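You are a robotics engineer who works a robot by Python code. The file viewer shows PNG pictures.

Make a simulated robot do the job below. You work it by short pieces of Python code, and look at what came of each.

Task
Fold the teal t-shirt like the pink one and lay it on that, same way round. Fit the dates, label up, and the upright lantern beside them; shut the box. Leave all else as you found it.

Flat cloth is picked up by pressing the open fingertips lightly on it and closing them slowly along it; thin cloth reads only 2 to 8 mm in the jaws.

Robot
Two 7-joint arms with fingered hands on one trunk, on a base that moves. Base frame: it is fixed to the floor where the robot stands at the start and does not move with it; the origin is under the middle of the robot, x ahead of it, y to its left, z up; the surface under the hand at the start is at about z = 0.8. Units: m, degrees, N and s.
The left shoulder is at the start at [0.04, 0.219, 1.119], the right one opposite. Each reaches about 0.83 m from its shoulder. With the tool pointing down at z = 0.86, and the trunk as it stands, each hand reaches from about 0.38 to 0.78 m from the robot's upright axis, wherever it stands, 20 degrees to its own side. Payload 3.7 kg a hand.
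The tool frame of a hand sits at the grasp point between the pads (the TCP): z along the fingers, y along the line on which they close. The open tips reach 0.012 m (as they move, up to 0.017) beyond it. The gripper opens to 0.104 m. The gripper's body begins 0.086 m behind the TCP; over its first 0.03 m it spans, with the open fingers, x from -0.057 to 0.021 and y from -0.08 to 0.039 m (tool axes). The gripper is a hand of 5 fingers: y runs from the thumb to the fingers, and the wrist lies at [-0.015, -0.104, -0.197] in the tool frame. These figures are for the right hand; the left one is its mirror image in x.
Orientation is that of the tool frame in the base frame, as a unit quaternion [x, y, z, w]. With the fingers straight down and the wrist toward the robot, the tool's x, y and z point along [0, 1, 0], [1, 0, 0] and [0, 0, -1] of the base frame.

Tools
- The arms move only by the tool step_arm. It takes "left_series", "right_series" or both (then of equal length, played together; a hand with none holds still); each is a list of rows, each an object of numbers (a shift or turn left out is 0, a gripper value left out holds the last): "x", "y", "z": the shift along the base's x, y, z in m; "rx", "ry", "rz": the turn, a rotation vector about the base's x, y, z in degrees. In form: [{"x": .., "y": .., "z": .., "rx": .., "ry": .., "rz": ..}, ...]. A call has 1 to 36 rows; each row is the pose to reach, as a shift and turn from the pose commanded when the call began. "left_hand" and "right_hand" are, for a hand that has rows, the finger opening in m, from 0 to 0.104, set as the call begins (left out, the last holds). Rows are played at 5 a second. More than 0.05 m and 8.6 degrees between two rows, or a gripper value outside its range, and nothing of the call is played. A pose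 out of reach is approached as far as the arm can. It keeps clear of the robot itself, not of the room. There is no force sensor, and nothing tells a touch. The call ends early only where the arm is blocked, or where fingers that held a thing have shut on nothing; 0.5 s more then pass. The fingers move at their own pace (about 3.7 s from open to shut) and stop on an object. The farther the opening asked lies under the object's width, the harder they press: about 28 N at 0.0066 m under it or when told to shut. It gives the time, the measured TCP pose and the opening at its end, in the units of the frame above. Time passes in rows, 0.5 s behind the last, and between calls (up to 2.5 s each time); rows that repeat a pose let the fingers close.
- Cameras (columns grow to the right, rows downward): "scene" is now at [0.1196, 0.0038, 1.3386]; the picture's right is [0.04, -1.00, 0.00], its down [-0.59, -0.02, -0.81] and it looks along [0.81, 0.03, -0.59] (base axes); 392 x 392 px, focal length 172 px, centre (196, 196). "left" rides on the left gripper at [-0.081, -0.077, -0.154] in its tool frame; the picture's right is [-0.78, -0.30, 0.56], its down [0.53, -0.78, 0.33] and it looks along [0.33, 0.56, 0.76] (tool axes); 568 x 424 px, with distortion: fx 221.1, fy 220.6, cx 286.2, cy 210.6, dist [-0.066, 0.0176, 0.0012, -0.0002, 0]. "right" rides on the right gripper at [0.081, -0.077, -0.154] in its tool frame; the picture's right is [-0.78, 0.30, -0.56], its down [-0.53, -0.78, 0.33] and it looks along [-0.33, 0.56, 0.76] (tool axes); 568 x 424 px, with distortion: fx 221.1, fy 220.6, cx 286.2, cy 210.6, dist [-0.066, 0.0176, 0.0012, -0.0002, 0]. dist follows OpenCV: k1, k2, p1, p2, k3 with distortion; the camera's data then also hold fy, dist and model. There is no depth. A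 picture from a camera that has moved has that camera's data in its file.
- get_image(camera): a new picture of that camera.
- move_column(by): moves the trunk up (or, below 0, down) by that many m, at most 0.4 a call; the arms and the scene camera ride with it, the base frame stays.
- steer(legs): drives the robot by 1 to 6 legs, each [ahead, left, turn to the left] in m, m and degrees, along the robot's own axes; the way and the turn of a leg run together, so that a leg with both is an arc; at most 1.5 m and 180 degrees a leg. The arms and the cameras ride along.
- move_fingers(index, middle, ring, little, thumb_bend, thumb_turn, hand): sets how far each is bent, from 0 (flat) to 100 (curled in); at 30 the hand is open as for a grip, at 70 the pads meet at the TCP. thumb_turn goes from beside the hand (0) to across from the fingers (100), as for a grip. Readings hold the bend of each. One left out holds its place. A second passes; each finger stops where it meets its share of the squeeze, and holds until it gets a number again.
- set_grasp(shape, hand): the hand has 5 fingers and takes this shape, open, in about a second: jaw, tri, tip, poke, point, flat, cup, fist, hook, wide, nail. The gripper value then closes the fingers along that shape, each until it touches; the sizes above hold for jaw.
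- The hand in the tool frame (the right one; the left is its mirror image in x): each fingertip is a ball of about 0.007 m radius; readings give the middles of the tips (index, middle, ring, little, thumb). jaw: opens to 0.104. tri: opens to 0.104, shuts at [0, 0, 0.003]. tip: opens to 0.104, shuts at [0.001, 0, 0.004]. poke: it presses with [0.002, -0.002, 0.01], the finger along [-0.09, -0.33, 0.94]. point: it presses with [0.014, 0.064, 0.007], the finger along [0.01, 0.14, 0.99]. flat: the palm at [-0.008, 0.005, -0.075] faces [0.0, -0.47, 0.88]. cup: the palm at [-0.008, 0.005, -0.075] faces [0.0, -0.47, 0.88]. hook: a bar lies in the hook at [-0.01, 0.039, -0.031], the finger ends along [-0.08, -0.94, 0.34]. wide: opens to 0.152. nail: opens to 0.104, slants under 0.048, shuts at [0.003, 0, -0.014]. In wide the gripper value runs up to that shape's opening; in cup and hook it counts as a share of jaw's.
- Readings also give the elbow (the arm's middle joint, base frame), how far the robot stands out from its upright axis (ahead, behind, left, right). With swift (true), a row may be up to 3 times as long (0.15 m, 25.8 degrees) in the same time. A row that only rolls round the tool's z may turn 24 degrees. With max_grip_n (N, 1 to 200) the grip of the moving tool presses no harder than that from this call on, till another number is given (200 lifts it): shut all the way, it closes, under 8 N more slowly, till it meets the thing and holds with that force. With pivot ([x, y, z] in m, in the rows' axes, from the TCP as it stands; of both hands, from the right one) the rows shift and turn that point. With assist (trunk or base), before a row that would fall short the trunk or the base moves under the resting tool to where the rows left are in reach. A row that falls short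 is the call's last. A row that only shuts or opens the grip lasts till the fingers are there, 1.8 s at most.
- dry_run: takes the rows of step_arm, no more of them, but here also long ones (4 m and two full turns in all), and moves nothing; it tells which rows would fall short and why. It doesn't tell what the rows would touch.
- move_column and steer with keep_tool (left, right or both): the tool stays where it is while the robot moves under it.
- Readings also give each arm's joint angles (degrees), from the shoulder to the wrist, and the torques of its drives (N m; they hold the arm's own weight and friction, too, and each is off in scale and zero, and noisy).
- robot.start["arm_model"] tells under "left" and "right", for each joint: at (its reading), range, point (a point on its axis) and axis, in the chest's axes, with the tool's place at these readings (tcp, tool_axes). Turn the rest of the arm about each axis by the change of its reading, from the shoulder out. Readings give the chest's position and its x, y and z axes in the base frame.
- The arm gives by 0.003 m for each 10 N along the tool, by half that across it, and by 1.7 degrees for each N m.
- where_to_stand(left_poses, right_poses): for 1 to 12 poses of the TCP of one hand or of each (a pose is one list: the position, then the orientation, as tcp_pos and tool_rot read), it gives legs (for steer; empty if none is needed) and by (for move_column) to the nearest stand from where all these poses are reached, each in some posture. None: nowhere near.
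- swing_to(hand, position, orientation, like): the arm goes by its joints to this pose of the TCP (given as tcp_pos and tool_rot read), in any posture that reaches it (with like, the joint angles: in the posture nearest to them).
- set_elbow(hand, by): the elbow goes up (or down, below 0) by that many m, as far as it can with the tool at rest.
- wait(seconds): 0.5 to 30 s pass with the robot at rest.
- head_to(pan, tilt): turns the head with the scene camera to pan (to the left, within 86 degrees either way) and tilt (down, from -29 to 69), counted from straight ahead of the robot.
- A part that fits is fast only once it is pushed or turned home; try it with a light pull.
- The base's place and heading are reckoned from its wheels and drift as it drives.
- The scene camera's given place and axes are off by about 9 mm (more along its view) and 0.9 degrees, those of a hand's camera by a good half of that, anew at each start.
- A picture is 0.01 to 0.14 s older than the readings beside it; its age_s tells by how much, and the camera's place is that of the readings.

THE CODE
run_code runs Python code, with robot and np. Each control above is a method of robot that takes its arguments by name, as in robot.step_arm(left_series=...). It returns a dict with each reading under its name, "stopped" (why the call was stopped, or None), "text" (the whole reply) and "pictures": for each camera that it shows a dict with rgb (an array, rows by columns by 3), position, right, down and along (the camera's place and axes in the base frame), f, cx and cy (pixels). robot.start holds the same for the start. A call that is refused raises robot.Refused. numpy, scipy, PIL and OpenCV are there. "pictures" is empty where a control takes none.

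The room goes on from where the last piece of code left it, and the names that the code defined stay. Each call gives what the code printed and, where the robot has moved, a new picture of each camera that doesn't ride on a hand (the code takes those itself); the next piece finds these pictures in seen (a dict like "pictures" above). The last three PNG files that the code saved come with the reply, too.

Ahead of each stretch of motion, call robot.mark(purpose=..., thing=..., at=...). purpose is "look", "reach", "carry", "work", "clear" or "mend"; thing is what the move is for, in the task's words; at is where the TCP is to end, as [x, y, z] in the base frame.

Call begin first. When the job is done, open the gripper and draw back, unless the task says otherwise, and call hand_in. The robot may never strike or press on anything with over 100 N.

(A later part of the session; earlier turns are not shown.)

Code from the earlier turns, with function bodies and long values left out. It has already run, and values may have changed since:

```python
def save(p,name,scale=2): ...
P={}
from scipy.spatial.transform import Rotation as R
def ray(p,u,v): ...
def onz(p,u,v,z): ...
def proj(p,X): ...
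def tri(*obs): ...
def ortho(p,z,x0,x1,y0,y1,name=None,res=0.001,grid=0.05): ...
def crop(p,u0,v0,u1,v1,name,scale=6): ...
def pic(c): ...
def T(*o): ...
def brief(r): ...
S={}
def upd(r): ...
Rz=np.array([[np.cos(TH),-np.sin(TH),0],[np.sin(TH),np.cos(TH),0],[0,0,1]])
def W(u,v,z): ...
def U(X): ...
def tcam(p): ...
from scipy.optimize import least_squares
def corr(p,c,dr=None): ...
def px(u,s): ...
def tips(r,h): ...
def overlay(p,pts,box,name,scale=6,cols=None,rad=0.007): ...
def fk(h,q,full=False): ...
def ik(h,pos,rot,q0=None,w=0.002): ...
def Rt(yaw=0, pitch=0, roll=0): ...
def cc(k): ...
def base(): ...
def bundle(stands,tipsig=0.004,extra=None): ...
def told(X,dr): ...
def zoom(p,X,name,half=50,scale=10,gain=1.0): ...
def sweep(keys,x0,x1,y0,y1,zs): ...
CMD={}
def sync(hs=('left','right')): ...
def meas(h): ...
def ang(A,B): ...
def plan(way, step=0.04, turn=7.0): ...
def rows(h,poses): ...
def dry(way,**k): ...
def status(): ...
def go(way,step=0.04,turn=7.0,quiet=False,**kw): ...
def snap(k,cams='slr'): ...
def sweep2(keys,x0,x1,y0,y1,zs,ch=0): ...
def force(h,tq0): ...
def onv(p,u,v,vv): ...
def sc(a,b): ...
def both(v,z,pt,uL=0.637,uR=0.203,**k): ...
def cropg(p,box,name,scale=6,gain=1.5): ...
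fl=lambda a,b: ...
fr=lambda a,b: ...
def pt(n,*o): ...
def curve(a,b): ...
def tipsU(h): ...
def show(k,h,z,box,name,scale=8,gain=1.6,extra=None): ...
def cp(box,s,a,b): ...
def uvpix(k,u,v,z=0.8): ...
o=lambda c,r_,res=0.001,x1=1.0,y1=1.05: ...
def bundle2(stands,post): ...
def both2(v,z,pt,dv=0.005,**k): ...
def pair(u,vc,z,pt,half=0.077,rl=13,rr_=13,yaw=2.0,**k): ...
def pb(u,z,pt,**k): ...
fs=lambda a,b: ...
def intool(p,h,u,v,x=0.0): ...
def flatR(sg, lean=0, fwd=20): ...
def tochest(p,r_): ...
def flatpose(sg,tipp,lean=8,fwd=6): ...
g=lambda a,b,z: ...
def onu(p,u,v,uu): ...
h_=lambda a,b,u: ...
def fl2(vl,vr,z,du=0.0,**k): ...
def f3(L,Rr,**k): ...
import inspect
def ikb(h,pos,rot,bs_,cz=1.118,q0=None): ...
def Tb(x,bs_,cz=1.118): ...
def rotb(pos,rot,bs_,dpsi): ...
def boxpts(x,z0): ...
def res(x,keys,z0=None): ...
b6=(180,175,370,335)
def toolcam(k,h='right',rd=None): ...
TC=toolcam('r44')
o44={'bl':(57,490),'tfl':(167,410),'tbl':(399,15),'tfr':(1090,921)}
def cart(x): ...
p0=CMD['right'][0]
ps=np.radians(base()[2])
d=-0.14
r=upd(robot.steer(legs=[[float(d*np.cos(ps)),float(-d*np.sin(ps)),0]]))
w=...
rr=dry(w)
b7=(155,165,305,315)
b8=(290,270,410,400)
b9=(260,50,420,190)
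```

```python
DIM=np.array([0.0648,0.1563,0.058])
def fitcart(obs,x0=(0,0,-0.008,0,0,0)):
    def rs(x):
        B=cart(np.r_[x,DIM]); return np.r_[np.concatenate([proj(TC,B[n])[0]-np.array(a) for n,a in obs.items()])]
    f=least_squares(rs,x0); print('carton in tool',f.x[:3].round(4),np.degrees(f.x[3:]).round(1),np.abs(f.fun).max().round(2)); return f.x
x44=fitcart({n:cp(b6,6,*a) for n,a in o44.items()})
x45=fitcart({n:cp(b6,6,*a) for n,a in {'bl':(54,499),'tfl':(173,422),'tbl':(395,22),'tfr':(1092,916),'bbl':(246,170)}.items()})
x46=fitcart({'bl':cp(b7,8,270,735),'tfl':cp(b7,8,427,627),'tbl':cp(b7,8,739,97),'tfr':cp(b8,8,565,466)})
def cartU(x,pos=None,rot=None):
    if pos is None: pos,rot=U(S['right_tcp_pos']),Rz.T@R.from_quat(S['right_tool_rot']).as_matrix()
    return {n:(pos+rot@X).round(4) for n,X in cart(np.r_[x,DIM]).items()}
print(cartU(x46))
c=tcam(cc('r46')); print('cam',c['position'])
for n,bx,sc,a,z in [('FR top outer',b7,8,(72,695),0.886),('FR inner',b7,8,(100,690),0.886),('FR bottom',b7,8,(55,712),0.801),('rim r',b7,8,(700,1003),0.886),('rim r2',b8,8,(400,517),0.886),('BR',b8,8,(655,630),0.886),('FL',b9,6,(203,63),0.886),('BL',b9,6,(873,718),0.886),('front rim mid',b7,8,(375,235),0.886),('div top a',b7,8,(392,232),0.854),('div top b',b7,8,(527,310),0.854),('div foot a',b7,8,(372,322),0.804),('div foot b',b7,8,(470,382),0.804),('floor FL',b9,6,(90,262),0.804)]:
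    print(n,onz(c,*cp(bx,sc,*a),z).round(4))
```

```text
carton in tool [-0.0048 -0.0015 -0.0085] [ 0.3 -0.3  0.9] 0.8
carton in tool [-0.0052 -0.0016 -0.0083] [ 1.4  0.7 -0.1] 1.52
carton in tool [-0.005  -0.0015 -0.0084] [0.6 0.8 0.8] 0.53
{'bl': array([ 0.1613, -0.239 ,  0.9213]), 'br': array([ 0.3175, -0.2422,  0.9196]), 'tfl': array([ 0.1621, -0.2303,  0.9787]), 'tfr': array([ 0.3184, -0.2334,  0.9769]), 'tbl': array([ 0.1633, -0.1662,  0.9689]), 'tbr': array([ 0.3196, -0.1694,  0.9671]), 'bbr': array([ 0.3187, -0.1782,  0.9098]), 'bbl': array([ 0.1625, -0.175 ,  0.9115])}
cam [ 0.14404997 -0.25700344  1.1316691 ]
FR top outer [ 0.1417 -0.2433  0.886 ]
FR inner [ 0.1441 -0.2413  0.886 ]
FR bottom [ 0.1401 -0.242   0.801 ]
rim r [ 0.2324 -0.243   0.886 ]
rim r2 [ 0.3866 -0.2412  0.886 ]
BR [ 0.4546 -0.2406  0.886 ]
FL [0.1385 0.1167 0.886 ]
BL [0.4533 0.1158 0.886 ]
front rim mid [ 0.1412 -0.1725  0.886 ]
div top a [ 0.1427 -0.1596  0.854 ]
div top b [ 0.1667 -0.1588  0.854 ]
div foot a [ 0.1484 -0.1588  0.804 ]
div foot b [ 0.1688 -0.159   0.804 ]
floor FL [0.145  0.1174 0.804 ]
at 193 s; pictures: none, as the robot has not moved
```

```python
def cartpose(x,cu,vbr,zbr,yaw,phi):
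    rot=Rt(90+yaw,-phi,0)@R.from_rotvec(x[3:6]).as_matrix().T
    B=cart(np.r_[x,DIM]); m=(B['bl']+B['br'])/2
    return np.array([cu,vbr,zbr])-rot@m,rot
pf,rf=cartpose(x46,0.230,-0.2335,0.8315,0.4,11); print(pf)
print(cartU(x46,pf,rf)); print((pf+np.array(S['right_fingertips'])@rf.T).round(4))
w=[{'right':(pf+[0,0,0.075],rf)},{'right':(pf+[0,0,0.035],rf),'step':0.015}]
dry(w+[{'right':(pf,rf)}])
go(w)
snap('47','sr'); cropg(P['r47'],b7,'a.png',8,1.6); save(P['r47'],'b.png',2); cropg(P['s47'],(220,160,320,280),'c.png',8,1.5)
print(cartU(x46))
```

```text
[ 0.22477209 -0.19074025  0.87360741]
{'bl': array([ 0.1519, -0.234 ,  0.8315]), 'br': array([ 0.3081, -0.233 ,  0.8315]), 'tfl': array([ 0.1518, -0.223 ,  0.8884]), 'tfr': array([ 0.3081, -0.2219,  0.8884]), 'tbl': array([ 0.1513, -0.1594,  0.8761]), 'tbr': array([ 0.3076, -0.1583,  0.8761]), 'bbr': array([ 0.3077, -0.1693,  0.8191]), 'bbl': array([ 0.1514, -0.1704,  0.8191])}
[[ 0.2187 -0.1549  0.8635]
 [ 0.2348 -0.1554  0.8635]
 [ 0.2516 -0.1541  0.8671]
 [ 0.267  -0.1539  0.8802]
 [ 0.2238 -0.2293  0.8775]]
5 rows: every row is in reach
right fingertips at the last pose, as now bent (base frame): [[0.241, -0.117, 0.862], [0.258, -0.114, 0.863], [0.275, -0.11, 0.867], [0.289, -0.108, 0.879], [0.26, -0.189, 0.877]]
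left pos [0.0331 0.2288 1.0794] err [ 0.1  0.8 -0.6] ang 0.0 w 0.1016 elbow [-0.298  0.328  1.149] q [104.0, 74.9, -68.3, 128.7, 85.3, -92.6, 51.4] tq [8.81, -2.32, 5.91, -1.86, -0.46, 0.63, -0.02]
right pos [ 0.2256 -0.1906  0.9074] err [ 0.9  0.2 -1.2] ang 0.3 w 0.0597 elbow [ 0.211 -0.549  1.15 ] q [103.4, 62.5, -104.8, 125.6, 93.9, -57.4, -3.1] tq [12.12, -1.26, 7.06, -0.02, 0.02, 0.71, 0.07]
t 194.4 chest z 1.1167 stopped None
wall 1.8
{'bl': array([ 0.153 , -0.2341,  0.8651]), 'br': array([ 0.3093, -0.2327,  0.8657]), 'tfl': array([ 0.1527, -0.2229,  0.922 ]), 'tfr': array([ 0.309 , -0.2215,  0.9226]), 'tbl': array([ 0.1521, -0.1593,  0.9096]), 'tbr': array([ 0.3084, -0.1579,  0.9101]), 'bbr': array([ 0.3087, -0.1691,  0.8532]), 'bbl': array([ 0.1524, -0.1705,  0.8526])}
at 194 s; pictures: scene, a.png, b.png, c.png
```

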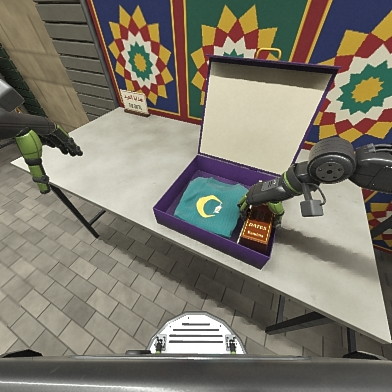

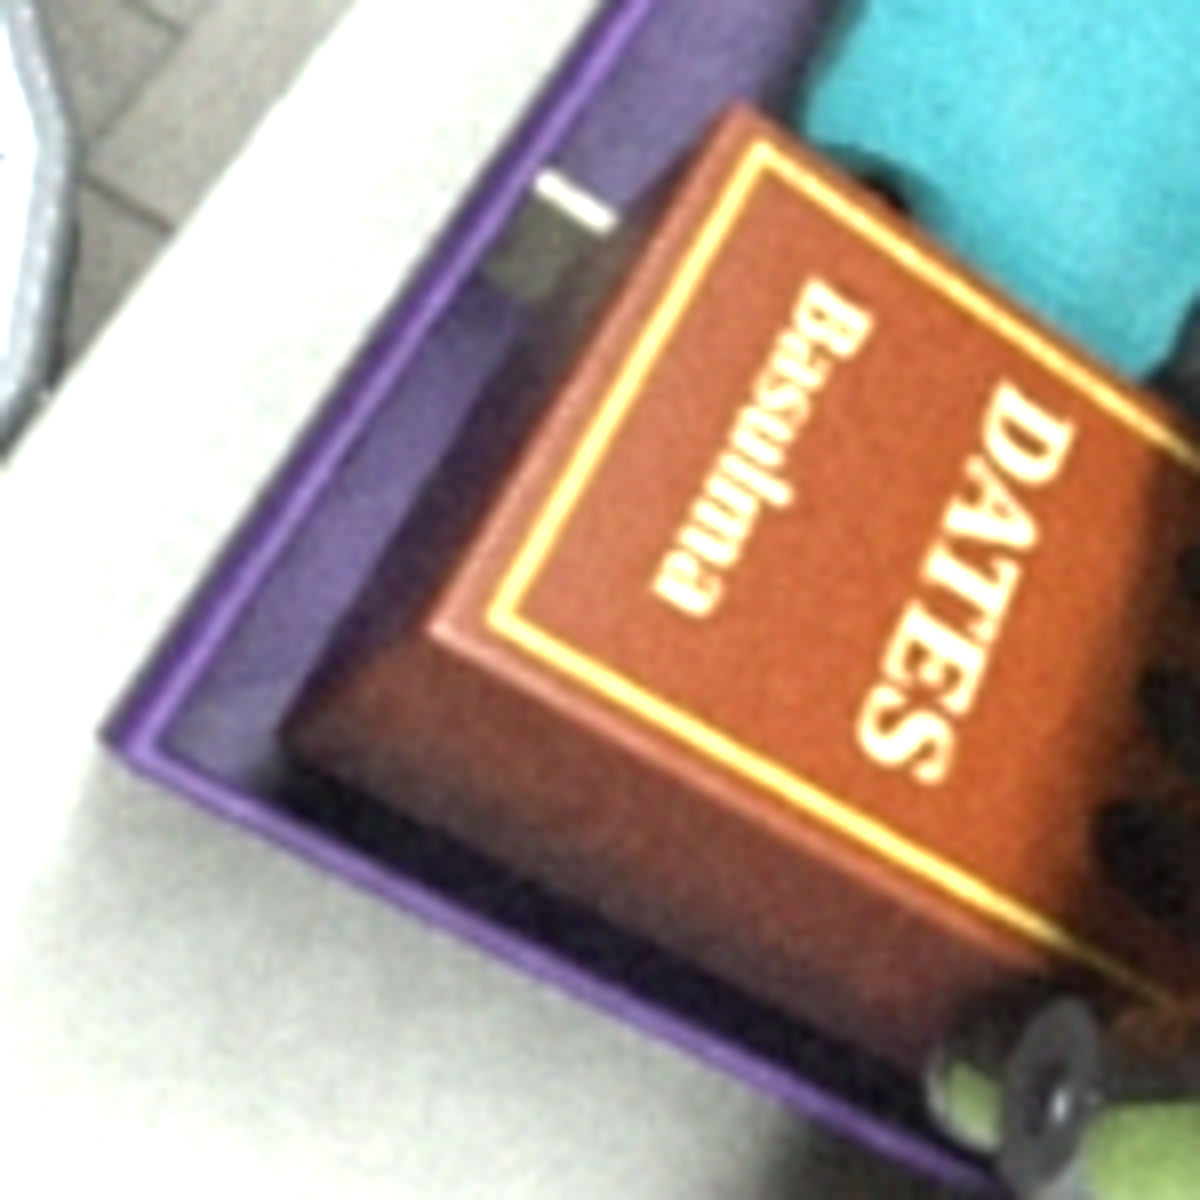

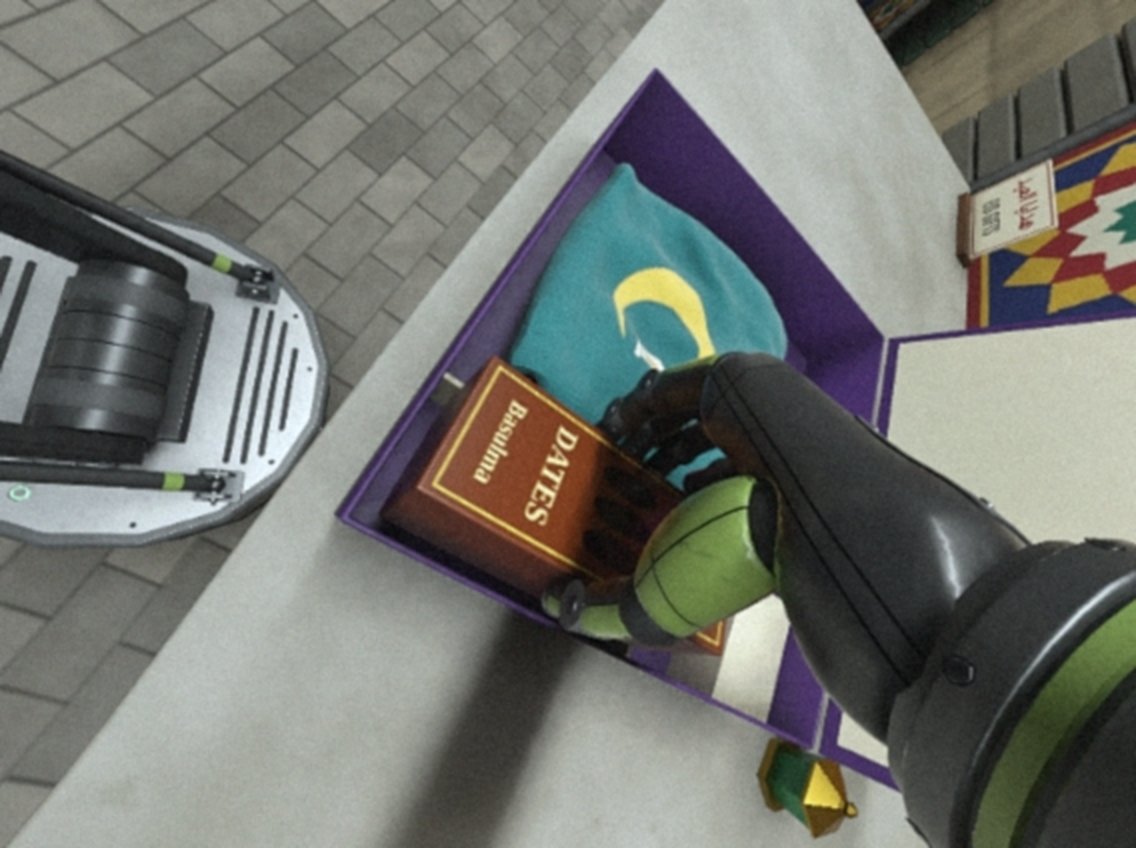

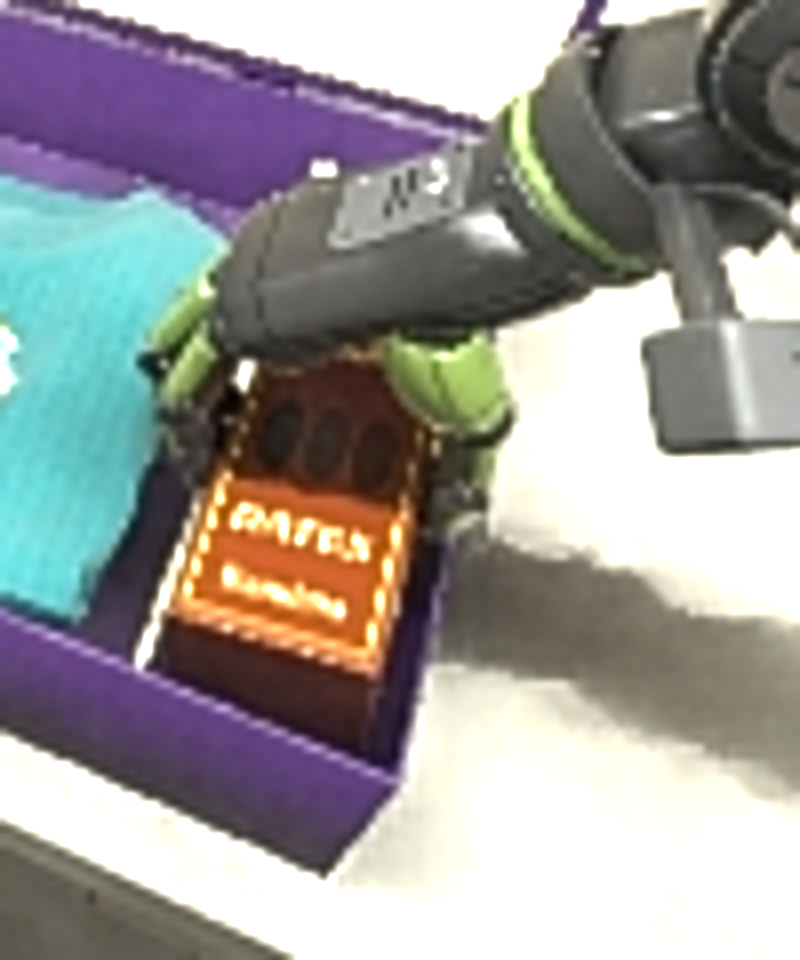

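```python
c47=tcam(cc('r47')); print(c47['position'])
for n,a,z in [('FRin',cp(b7,8,160,750),0.886),('rim in',cp(b7,8,800,1075),0.886),('div',cp(b7,8,545,183),0.854),('div',cp(b7,8,607,222),0.854),('fill front',(713/2,692/2),0.854),('fill front2',(730/2,620/2),0.854),('fill foot',(668/2,668/2),0.804),('fill back',(768/2,715/2),0.854)]:
    print(n,onz(c47,*a,z).round(4))
print(tri((c47,656/2-.25,69/2-.25),(c,*cp(b9,6,203,63))), tri((c47,884/2-.25,338/2-.25),(c,*cp(b9,6,873,718))))
cropg(P['r47'],(290,280,440,424),'a.png',7,1.6)
```

```text
[ 0.13263088 -0.24378626  1.07582927]
FRin [ 0.143  -0.2416  0.886 ]
rim in [ 0.2181 -0.2406  0.886 ]
div [ 0.1447 -0.1593  0.854 ]
div [ 0.154  -0.1588  0.854 ]
fill front [ 0.392  -0.2357  0.854 ]
fill front2 [ 0.3885 -0.1895  0.854 ]
fill foot [ 0.3974 -0.233   0.804 ]
fill back [ 0.4511 -0.2331  0.854 ]
(array([0.1384, 0.1094, 0.8908]), [0.0002, 0.0002]) (array([0.4465, 0.1072, 0.8914]), [0.0003, 0.0003])
at 194 s; pictures: a.png
```

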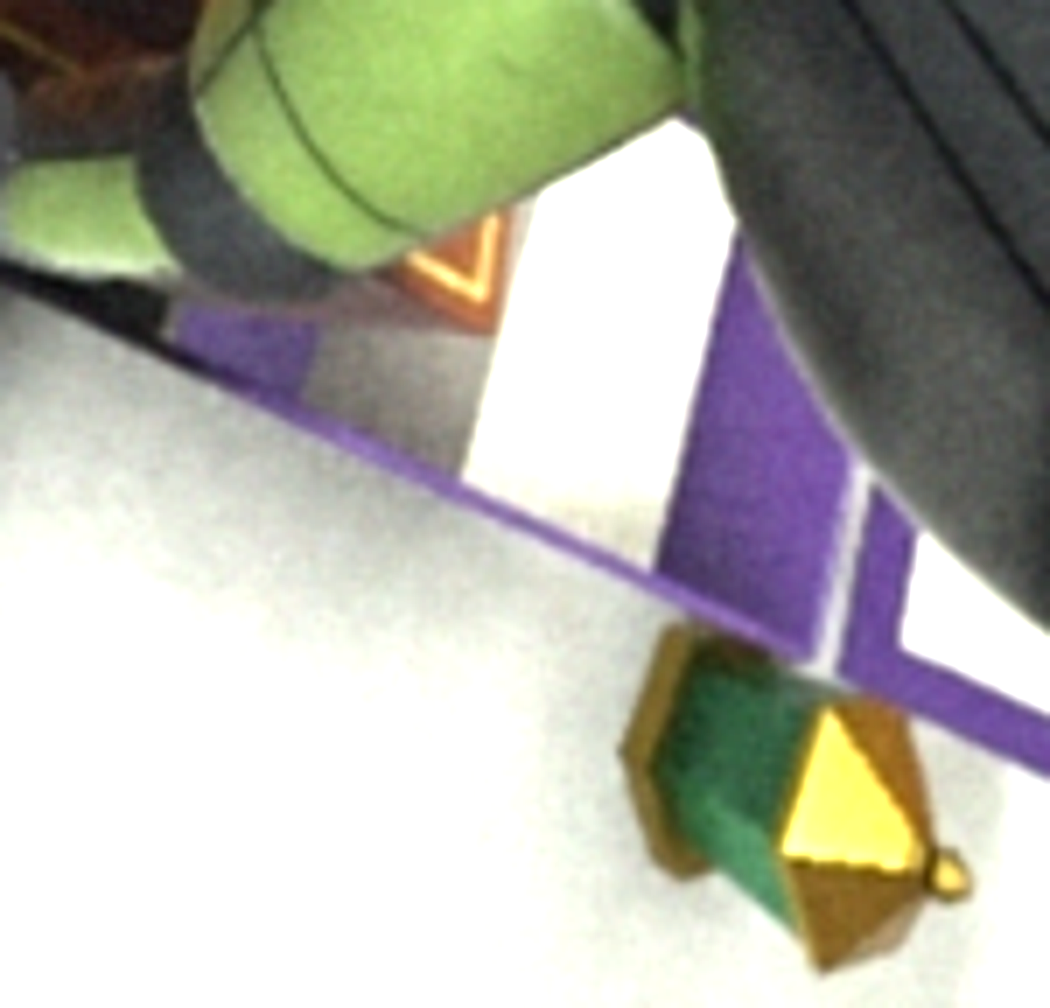

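```python
tq0=S['right_joint torques']
go([{'right':(pf+[-0.002,0.0005,0.012],rf),'step':0.012},{'right':(pf+[-0.002,0.001,0.0],rf),'step':0.006}])
print(S['right_fingertips'],S['right_bend'],force('right',tq0))
snap('48','sr'); cropg(P['r48'],b7,'a.png',8,1.6); cropg(P['r48'],(160,150,440,424),'b.png',4,1.6); cropg(P['s48'],(220,160,320,280),'c.png',8,1.5)
```

```text
left pos [0.0331 0.2289 1.0794] err [ 0.1  0.9 -0.6] ang 0.0 w 0.1016 elbow [-0.298  0.328  1.149] q [104.0, 74.8, -68.3, 128.6, 85.3, -92.6, 51.4] tq [8.42, -2.61, 5.55, -2.04, -0.52, 0.68, -0.07]
right pos [ 0.2243 -0.1892  0.8728] err [ 1.6  0.5 -0.8] ang 0.1 w 0.0597 elbow [ 0.215 -0.546  1.137] q [98.7, 61.9, -106.7, 125.4, 88.1, -53.5, -2.0] tq [11.57, -0.92, 7.02, 0.23, 0.0, 0.87, 0.03]
t 195.9 chest z 1.1167 stopped None
wall 1.6
[[0.0054, 0.0372, 0.0034], [-0.0124, 0.037, 0.0033], [-0.0268, 0.0368, 0.0], [-0.0431, 0.0342, -0.0125], [0.0018, -0.0386, 0.0031]] [47.0, 47.0, 47.0, 51.0, 48.0, 99.0] [0.5 0.1 0.5]
at 196 s; pictures: scene, a.png, b.png, c.png
```

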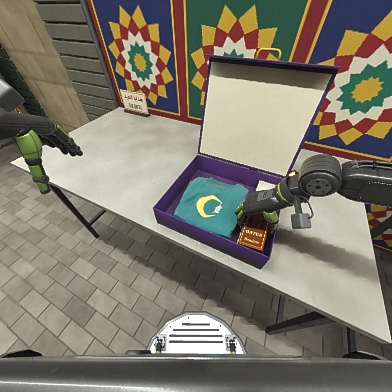

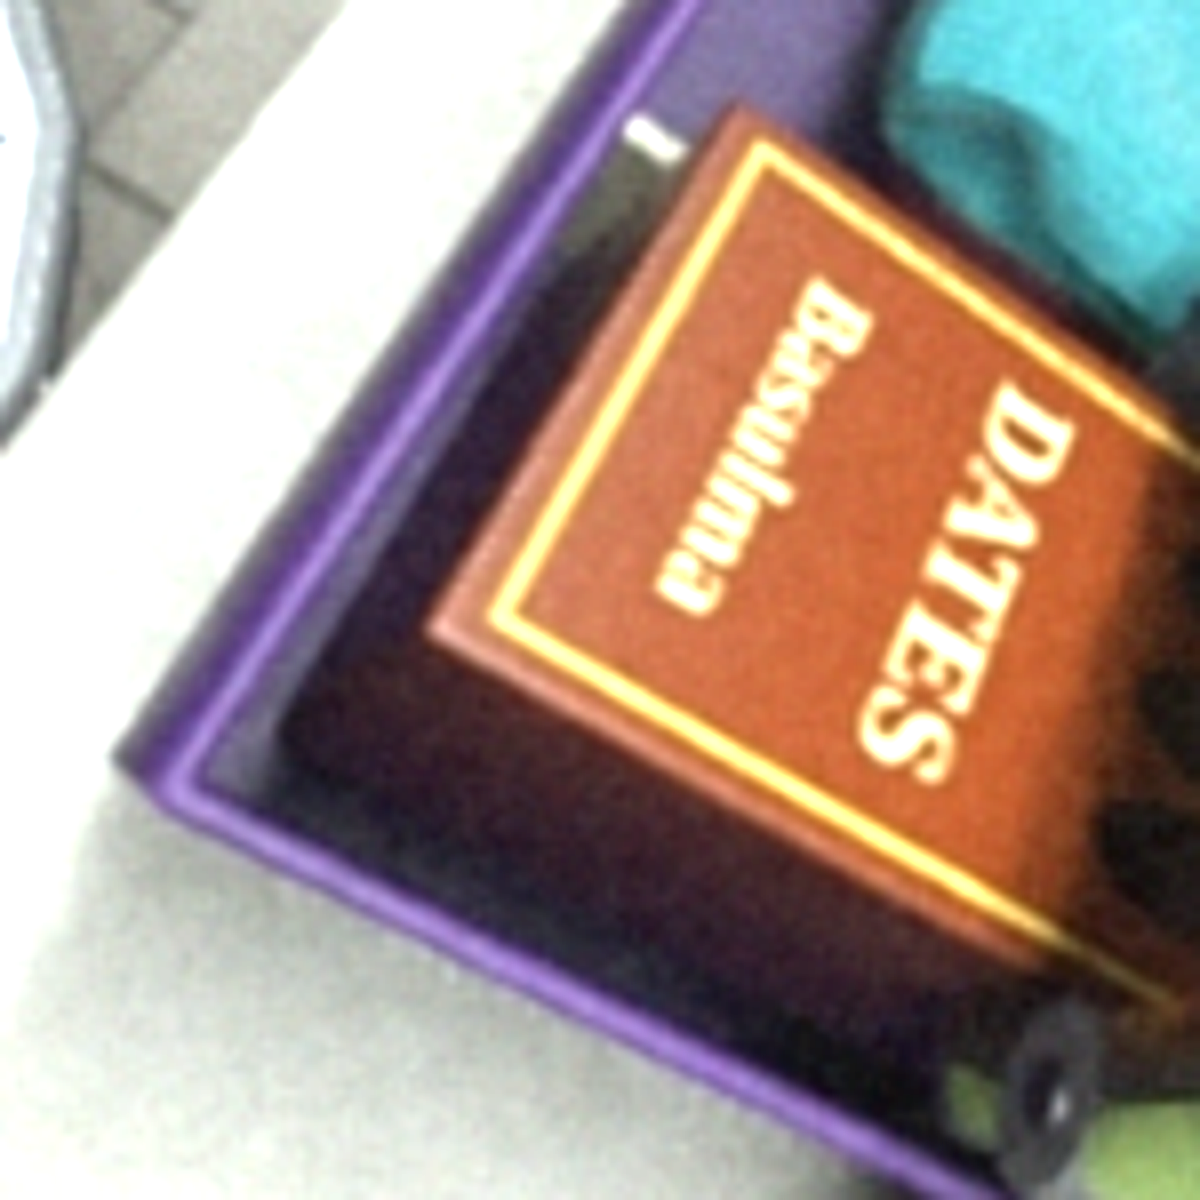

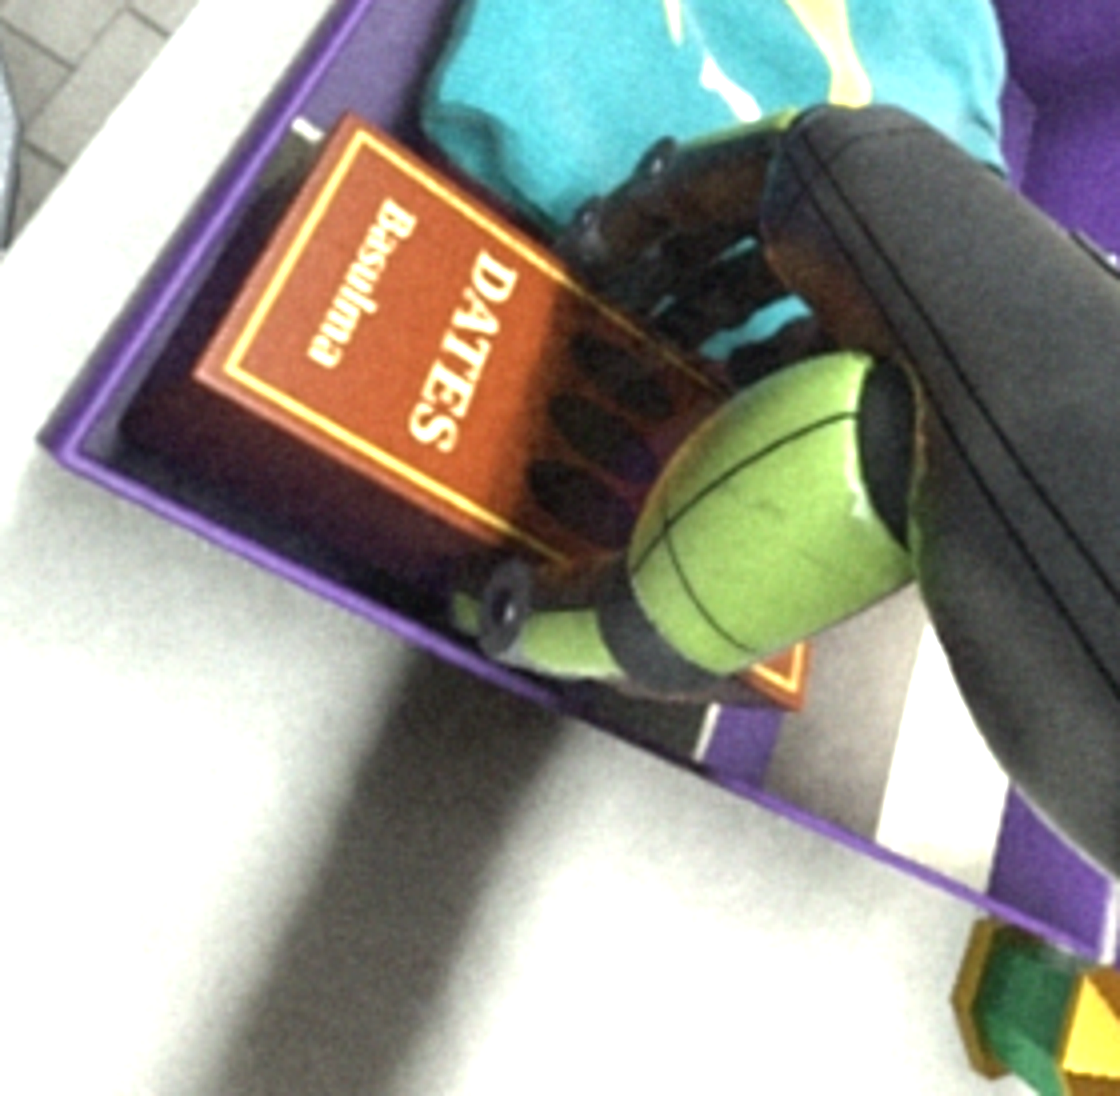

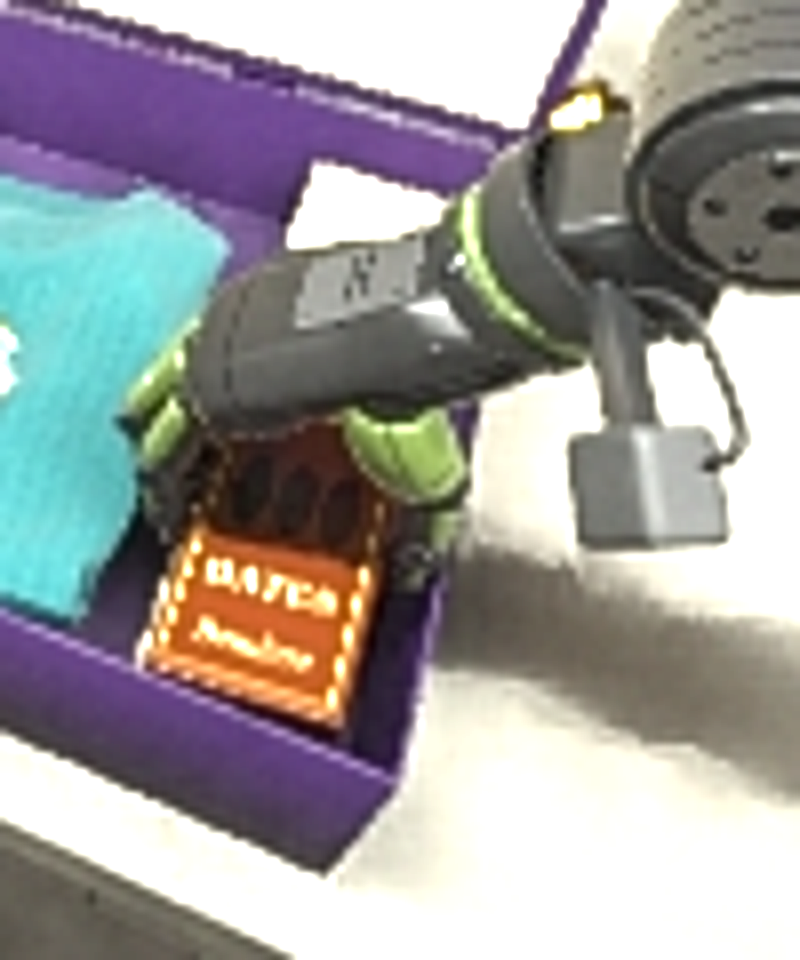

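```python
robot.mark(purpose='clear',thing='dates',at=list(W(0.235,-0.19,0.95)))
r=upd(robot.move_fingers(index=41,middle=41,ring=41,little=43,hand='right')); print(r['right_bend'],r['right_fingertips'])
snap('49','sr'); cropg(P['r49'],(160,150,440,424),'b.png',4,1.6); cropg(P['s49'],(220,160,320,280),'c.png',8,1.5)
```

```text
[41.0, 40.0, 41.0, 53.0, 47.0, 99.0] [[0.0057, 0.0454, 0.0035], [-0.0112, 0.0453, 0.0042], [-0.0272, 0.0461, 0.0001], [-0.0401, 0.031, -0.0107], [0.0018, -0.0386, 0.0031]]
at 197 s; pictures: scene, b.png, c.png
```

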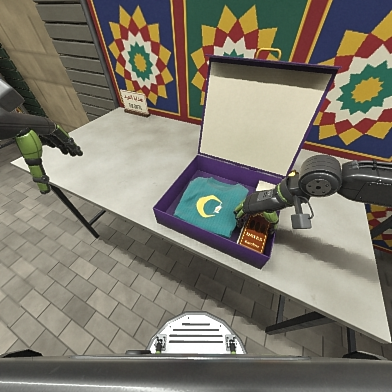

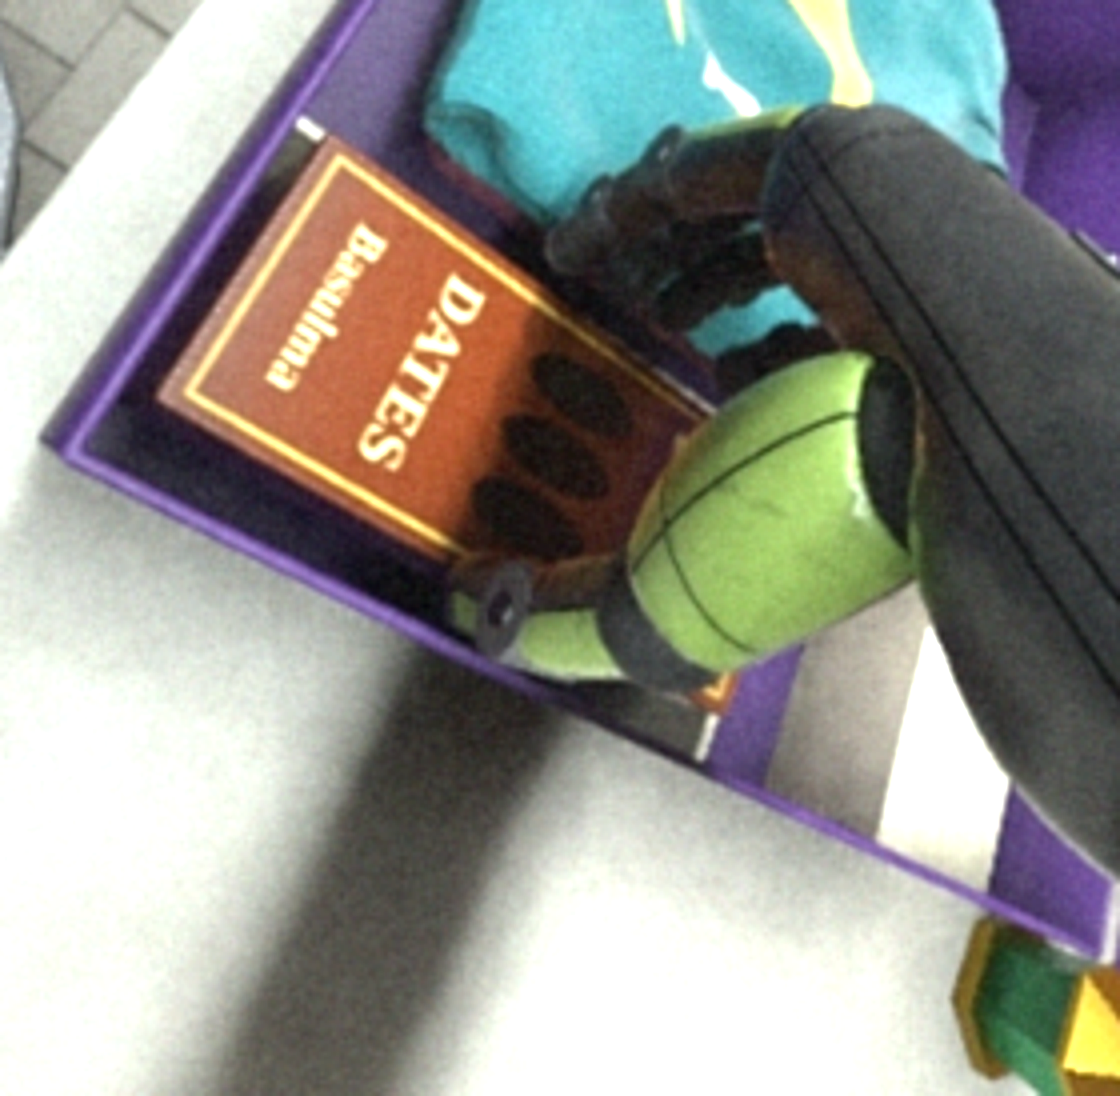

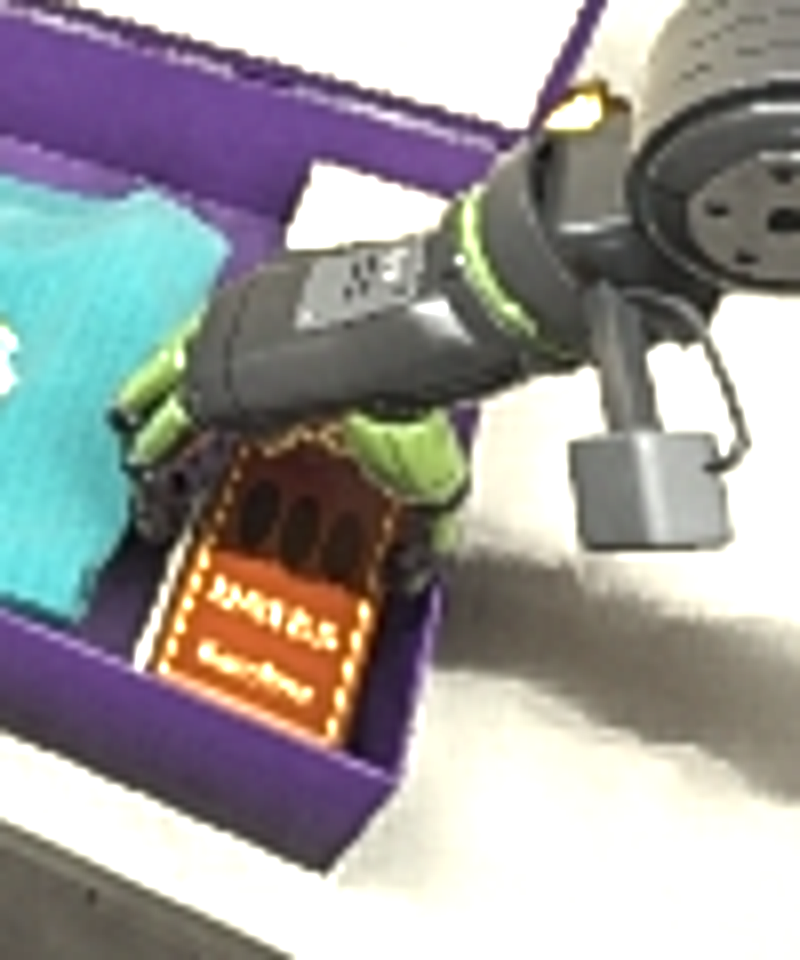

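```python
c49=tcam(cc('r49')); bb=(160,150,440,424)
for z in (0.862,0.868):
    X=[onz(c49,*cp(bb,4,*a),z) for a in [(157,397),(329,137),(727,717)]]
    print(z,np.round(X,4),np.linalg.norm(X[0]-X[1]).round(4),np.linalg.norm(X[0]-X[2]).round(4))
# lantern
def lanpts(x):
    cu,cv,a0,rb,rr,zr,zk=x
    hx=lambda r,z,i:np.array([cu+r*np.cos(np.radians(a0+60*i)),cv+r*np.sin(np.radians(a0+60*i)),z])
    d={'b%d'%i:hx(rb,0.801,i) for i in range(6)}; d.update({'r%d'%i:hx(rr,zr,i) for i in range(6)}); d['k']=np.array([cu,cv,zk]); return d
L0=[0.55,-0.27,19,0.03,0.03,0.845,0.87]
for n,X in lanpts(L0).items(): print(n,((proj(c,X)[0]+.5-b8[:2])*8).round(0),((proj(c47,X)[0]+.5-[290,280])*7).round(0))
```

```text
0.862 [[ 0.1519 -0.2268  0.862 ]
 [ 0.1526 -0.1618  0.862 ]
 [ 0.3129 -0.2283  0.862 ]] 0.065 0.161
0.868 [[ 0.1512 -0.2274  0.868 ]
 [ 0.1519 -0.1646  0.868 ]
 [ 0.3068 -0.2288  0.868 ]] 0.0628 0.1556
b0 [674. 759.] [751. 729.]
b1 [634. 647.] [718. 621.]
b2 [548. 657.] [641. 632.]
b3 [500. 786.] [594. 759.]
b4 [543. 905.] [630. 875.]
b5 [632. 886.] [710. 856.]
r0 [834. 827.] [925. 821.]
r1 [791. 706.] [889. 701.]
r2 [704. 719.] [811. 716.]
r3 [656. 864.] [766. 863.]
r4 [703. 994.] [806. 993.]
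r5 [794. 970.] [887. 966.]
k [853. 893.] [966. 907.]
at 197 s; pictures: none, as the robot has not moved
```

```python
ol46={'b2':(578,655),'b3':(530,778),'b4':(585,903),'r1':(805,697),'r2':(725,712),'r3':(677,856),'r4':(723,976),'r5':(812,957),'k':(843,868)}
ol47={'b2':(668,625),'b3':(618,752),'b4':(672,880),'r1':(902,700),'r2':(828,708),'r3':(780,853),'r4':(822,973),'r5':(900,950),'k':(948,875)}
def rl(x,obs):
    Lp=lanpts(x); return np.concatenate([proj(cm,Lp[n])[0]-np.array(cp(bx,sc,*a)) for cm,bx,sc,o in obs for n,a in o.items()])
for obs in ([(c,b8,8,ol46)],[(c47,(290,280),7,ol47)]):
    f=least_squares(rl,L0,args=(obs,)); print(f.x.round(4),np.abs(f.fun).max().round(2))
# lid corners from the scene camera, two stands
s46=tcam(cc('s46')); s42=tcam(cc('s42')); s40=tcam(cc('s40'))
for n,a,b_,c_ in [('flap R',(1026,202),(1042,255),(665,224)),('flap L',(615,166),(549,198),(193,223)),('lid TR',(1008,222),(1020,275),(660,240)),('hinge L',(596,463),(545,526),(326,569))]:
    print(n,tri((s46,a[0]/3-.33,a[1]/3-.33),(s42,b_[0]/3-.33,b_[1]/3-.33),(s40,c_[0]/3-.33,c_[1]/3-.33)))
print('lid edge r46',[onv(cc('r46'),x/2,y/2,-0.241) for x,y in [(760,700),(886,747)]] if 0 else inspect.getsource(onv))
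HS=[((0.006,0.045,0.003),0.008),((-0.011,0.045,0.003),0.008),((0,-0.045,0.003),0.008),((0,-0.048,-0.02),0.011),((0,-0.04,-0.05),0.016),((0.01,0.058,-0.03),0.012),((-0.04,0.058,-0.04),0.012),((0.008,0.04,-0.065),0.016),((-0.04,0.04,-0.065),0.016),((0,0,-0.09),0.026),((-0.033,0,-0.09),0.026),((-0.015,-0.04,-0.12),0.04),((-0.015,-0.07,-0.15),0.04),((-0.015,-0.104,-0.197),0.058),((0.088,-0.085,-0.166),0.036),((0.05,-0.09,-0.175),0.018)]
def liddist(pos,rot,ang_=105,hinge=(0.46,0.886),Lg=0.32,vr=(-0.243,0.119)):
    a=np.radians(ang_); e=np.array([-np.cos(a),0,np.sin(a)]); nn=np.array([np.sin(a),0,np.cos(a)]); out=[]
    for X,r0 in HS:
        p=np.array(pos)+rot@np.array(X)-[hinge[0],0,hinge[1]]
        t,n_,v=p@e,p@nn,p[1]
        d=np.linalg.norm([max(0,-t,t-Lg),max(0,-n_-0.005,n_-0.012),max(0,vr[0]-v,v-vr[1])]); out.append(d-r0)
    return round(min(out),3),int(np.argmin(out))
wl=[{'right':((0.30,-0.275,0.945),Rt(75,-4,0))},{'right':((0.42,-0.35,0.945),Rt(58,0,0))},{'right':((0.52,-0.33,0.93),Rt(49,0,0))},{'right':((0.553,-0.28,0.91),Rt(49,0,0))},{'right':((0.553,-0.272,0.845),Rt(49,0,0))}]
for p,r2 in plan(wl)['right']: print(p.round(3),liddist(p,r2))
dry(wl)
```

```text
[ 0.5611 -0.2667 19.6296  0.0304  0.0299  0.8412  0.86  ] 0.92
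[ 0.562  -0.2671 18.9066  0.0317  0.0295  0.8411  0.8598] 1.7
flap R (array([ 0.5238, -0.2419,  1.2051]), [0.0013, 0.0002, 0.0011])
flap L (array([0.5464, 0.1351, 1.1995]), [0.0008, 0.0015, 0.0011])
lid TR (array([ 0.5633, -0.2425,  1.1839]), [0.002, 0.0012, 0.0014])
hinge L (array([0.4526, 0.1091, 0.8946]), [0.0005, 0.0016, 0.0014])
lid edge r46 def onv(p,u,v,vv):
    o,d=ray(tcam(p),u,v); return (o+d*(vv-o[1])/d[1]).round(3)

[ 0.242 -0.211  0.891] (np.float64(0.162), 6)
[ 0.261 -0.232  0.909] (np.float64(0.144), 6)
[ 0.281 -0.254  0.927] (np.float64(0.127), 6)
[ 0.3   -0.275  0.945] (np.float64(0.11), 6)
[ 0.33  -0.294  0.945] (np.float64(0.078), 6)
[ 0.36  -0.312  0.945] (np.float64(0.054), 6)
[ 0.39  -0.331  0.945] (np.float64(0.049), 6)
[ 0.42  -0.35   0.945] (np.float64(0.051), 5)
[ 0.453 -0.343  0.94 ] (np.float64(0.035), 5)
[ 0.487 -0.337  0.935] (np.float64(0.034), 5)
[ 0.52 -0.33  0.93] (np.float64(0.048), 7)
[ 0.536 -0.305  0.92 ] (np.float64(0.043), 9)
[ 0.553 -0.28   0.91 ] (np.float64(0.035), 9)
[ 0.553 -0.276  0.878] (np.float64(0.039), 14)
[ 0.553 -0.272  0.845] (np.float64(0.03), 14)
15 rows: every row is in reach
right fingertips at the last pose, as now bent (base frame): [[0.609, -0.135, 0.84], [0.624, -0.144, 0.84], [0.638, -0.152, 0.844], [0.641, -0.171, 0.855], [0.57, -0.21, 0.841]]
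at 197 s; pictures: scene
```

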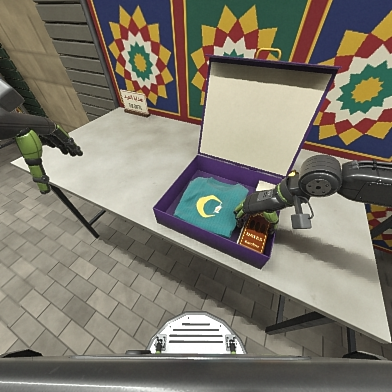

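```python
p0=CMD['right'][0]
go([{'right':(p0+[0,0.003,0.03],None),'step':0.015},{'right':((0.25,-0.205,0.935),Rt(85,-8,0)),'step':0.025},{'right':((0.31,-0.275,0.95),Rt(73,-4,0))}],quiet=True)
robot.mark(purpose='reach',thing='lantern',at=list(W(0.561,-0.267,0.84)))
r=upd(robot.set_grasp(shape='tri',hand='right')); status(); print(r['right_bend'],r['right_fingertips'])
snap('50','sr'); save(P['r50'],'b.png',2); save(P['s50'],'a.png',3)
```

```text
left pos [0.0326 0.2281 1.0797] err [-0.4  0.2 -0.3] ang 0.0 w 0.1016 elbow [-0.298  0.328  1.149] q [104.0, 74.8, -68.3, 128.6, 85.3, -92.6, 51.4] tq [8.4, -3.04, 5.62, -2.11, -0.52, 0.69, -0.06]
right pos [ 0.3109 -0.2751  0.9498] err [ 0.9 -0.1 -0.2] ang 0.3 w 0.097 elbow [ 0.151 -0.618  1.135] q [105.3, 79.3, -99.6, 116.6, 100.8, -61.3, -10.7] tq [8.71, -3.15, 6.36, -0.47, 0.11, 0.64, 0.04]
t 199.7 chest z 1.1167 stopped None
[31.0, 30.0, 92.0, 93.0, 34.0, 97.0] [[0.009, 0.0582, 0.0033], [-0.0096, 0.0591, 0.0039], [-0.0243, -0.0066, -0.0511], [-0.0368, -0.009, -0.0558], [0.0004, -0.0583, 0.0018]]
at 200 s; pictures: scene, b.png, a.png
```

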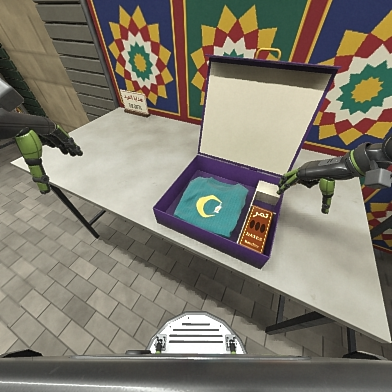

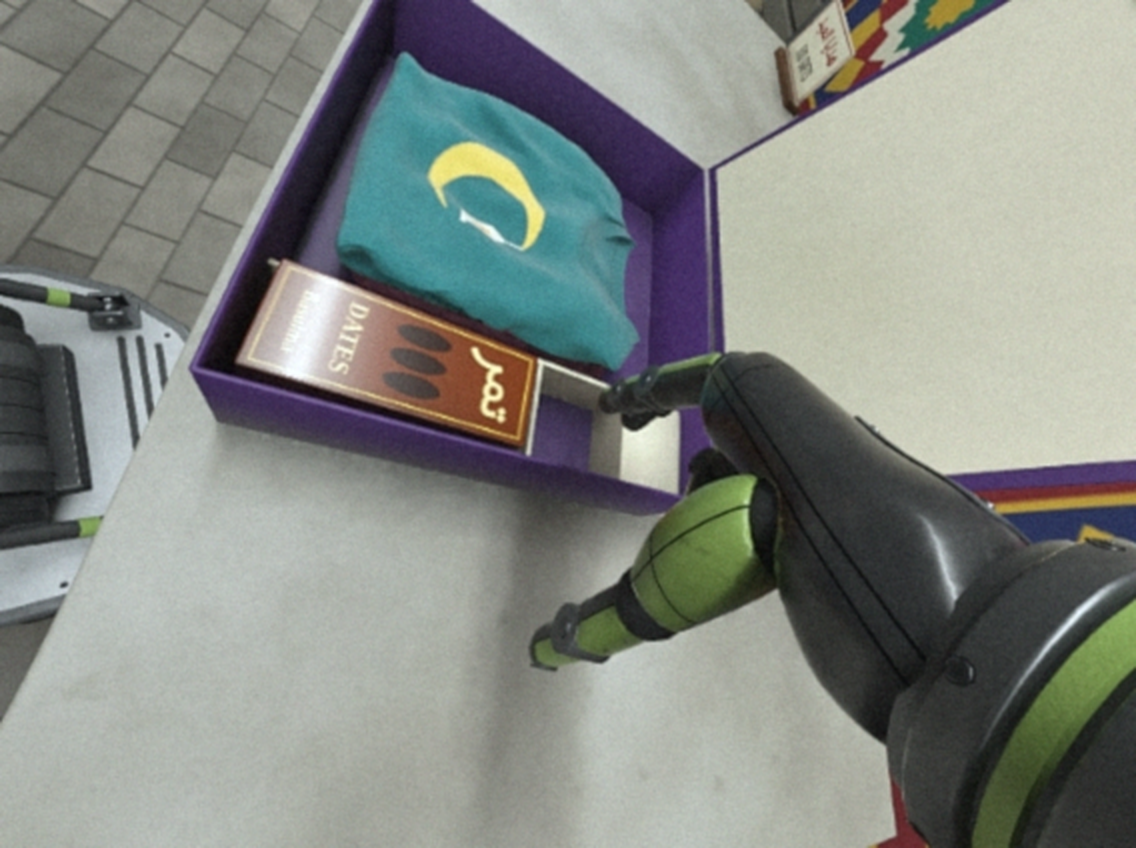

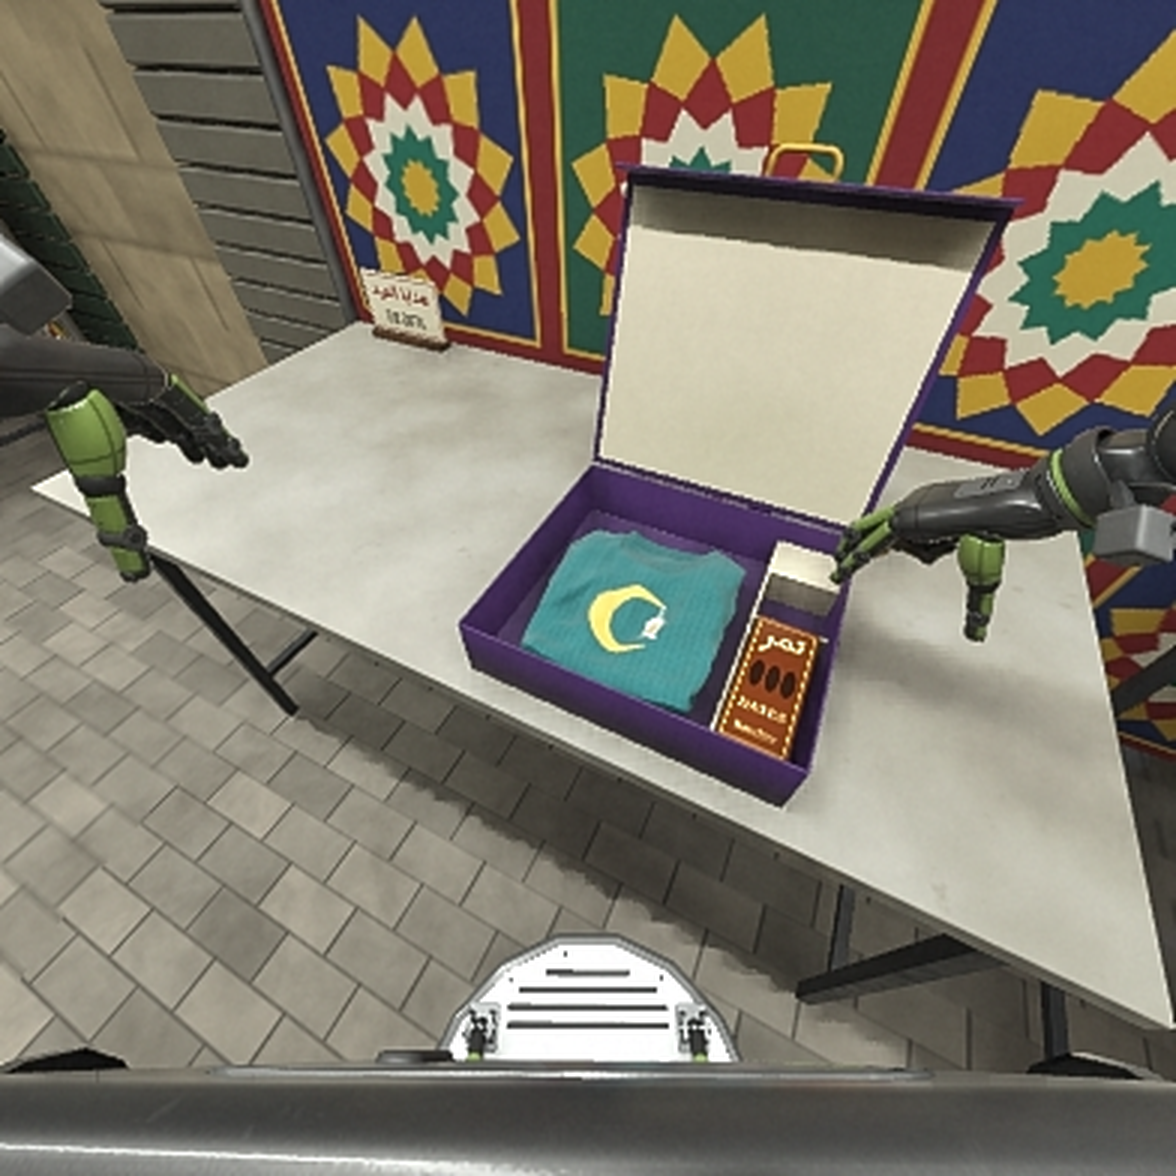

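```python
wl=[{'right':((0.42,-0.355,0.945),Rt(58,0,0))},{'right':((0.525,-0.335,0.925),Rt(49,0,0))},{'right':((0.559,-0.272,0.892),Rt(49,0,0)),'step':0.025}]
print(min(liddist(p,r2)[0] for p,r2 in plan(wl)['right']))
dry(wl); go(wl,right_hand=0.074)
print(S['right_fingertips'])
snap('51','sr'); save(P['r51'],'b.png',2); b10=(200,190,360,350); cropg(P['r51'],b10,'a.png',7,1.6)
```

```text
0.035
11 rows: every row is in reach
right fingertips at the last pose, as now bent (base frame): [[0.62, -0.122, 0.888], [0.635, -0.13, 0.887], [0.614, -0.195, 0.942], [0.624, -0.203, 0.951], [0.566, -0.226, 0.889]]
left pos [0.0325 0.2279 1.0797] err [-0.5 -0.1 -0.3] ang 0.0 w 0.1016 elbow [-0.299  0.328  1.149] q [104.1, 75.0, -68.2, 128.8, 85.4, -92.7, 51.5] tq [8.77, -2.77, 5.47, -2.29, -0.55, 0.65, -0.11]
right pos [ 0.5601 -0.2728  0.8916] err [ 1.1 -0.8 -0.4] ang 0.1 w 0.0756 elbow [ 0.242 -0.493  1.127] q [93.8, 51.3, -103.7, 56.4, 112.8, -47.7, -25.0] tq [15.91, -0.27, 5.86, -0.24, 0.2, 0.7, 0.05]
t 202.6 chest z 1.1167 stopped None
wall 2.4
[[0.0094, 0.0435, 0.0043], [-0.0089, 0.0436, 0.0038], [-0.0246, -0.007, -0.0553], [-0.0359, -0.0085, -0.0618], [0.0, -0.045, 0.0028]]
at 203 s; pictures: scene, b.png, a.png
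```

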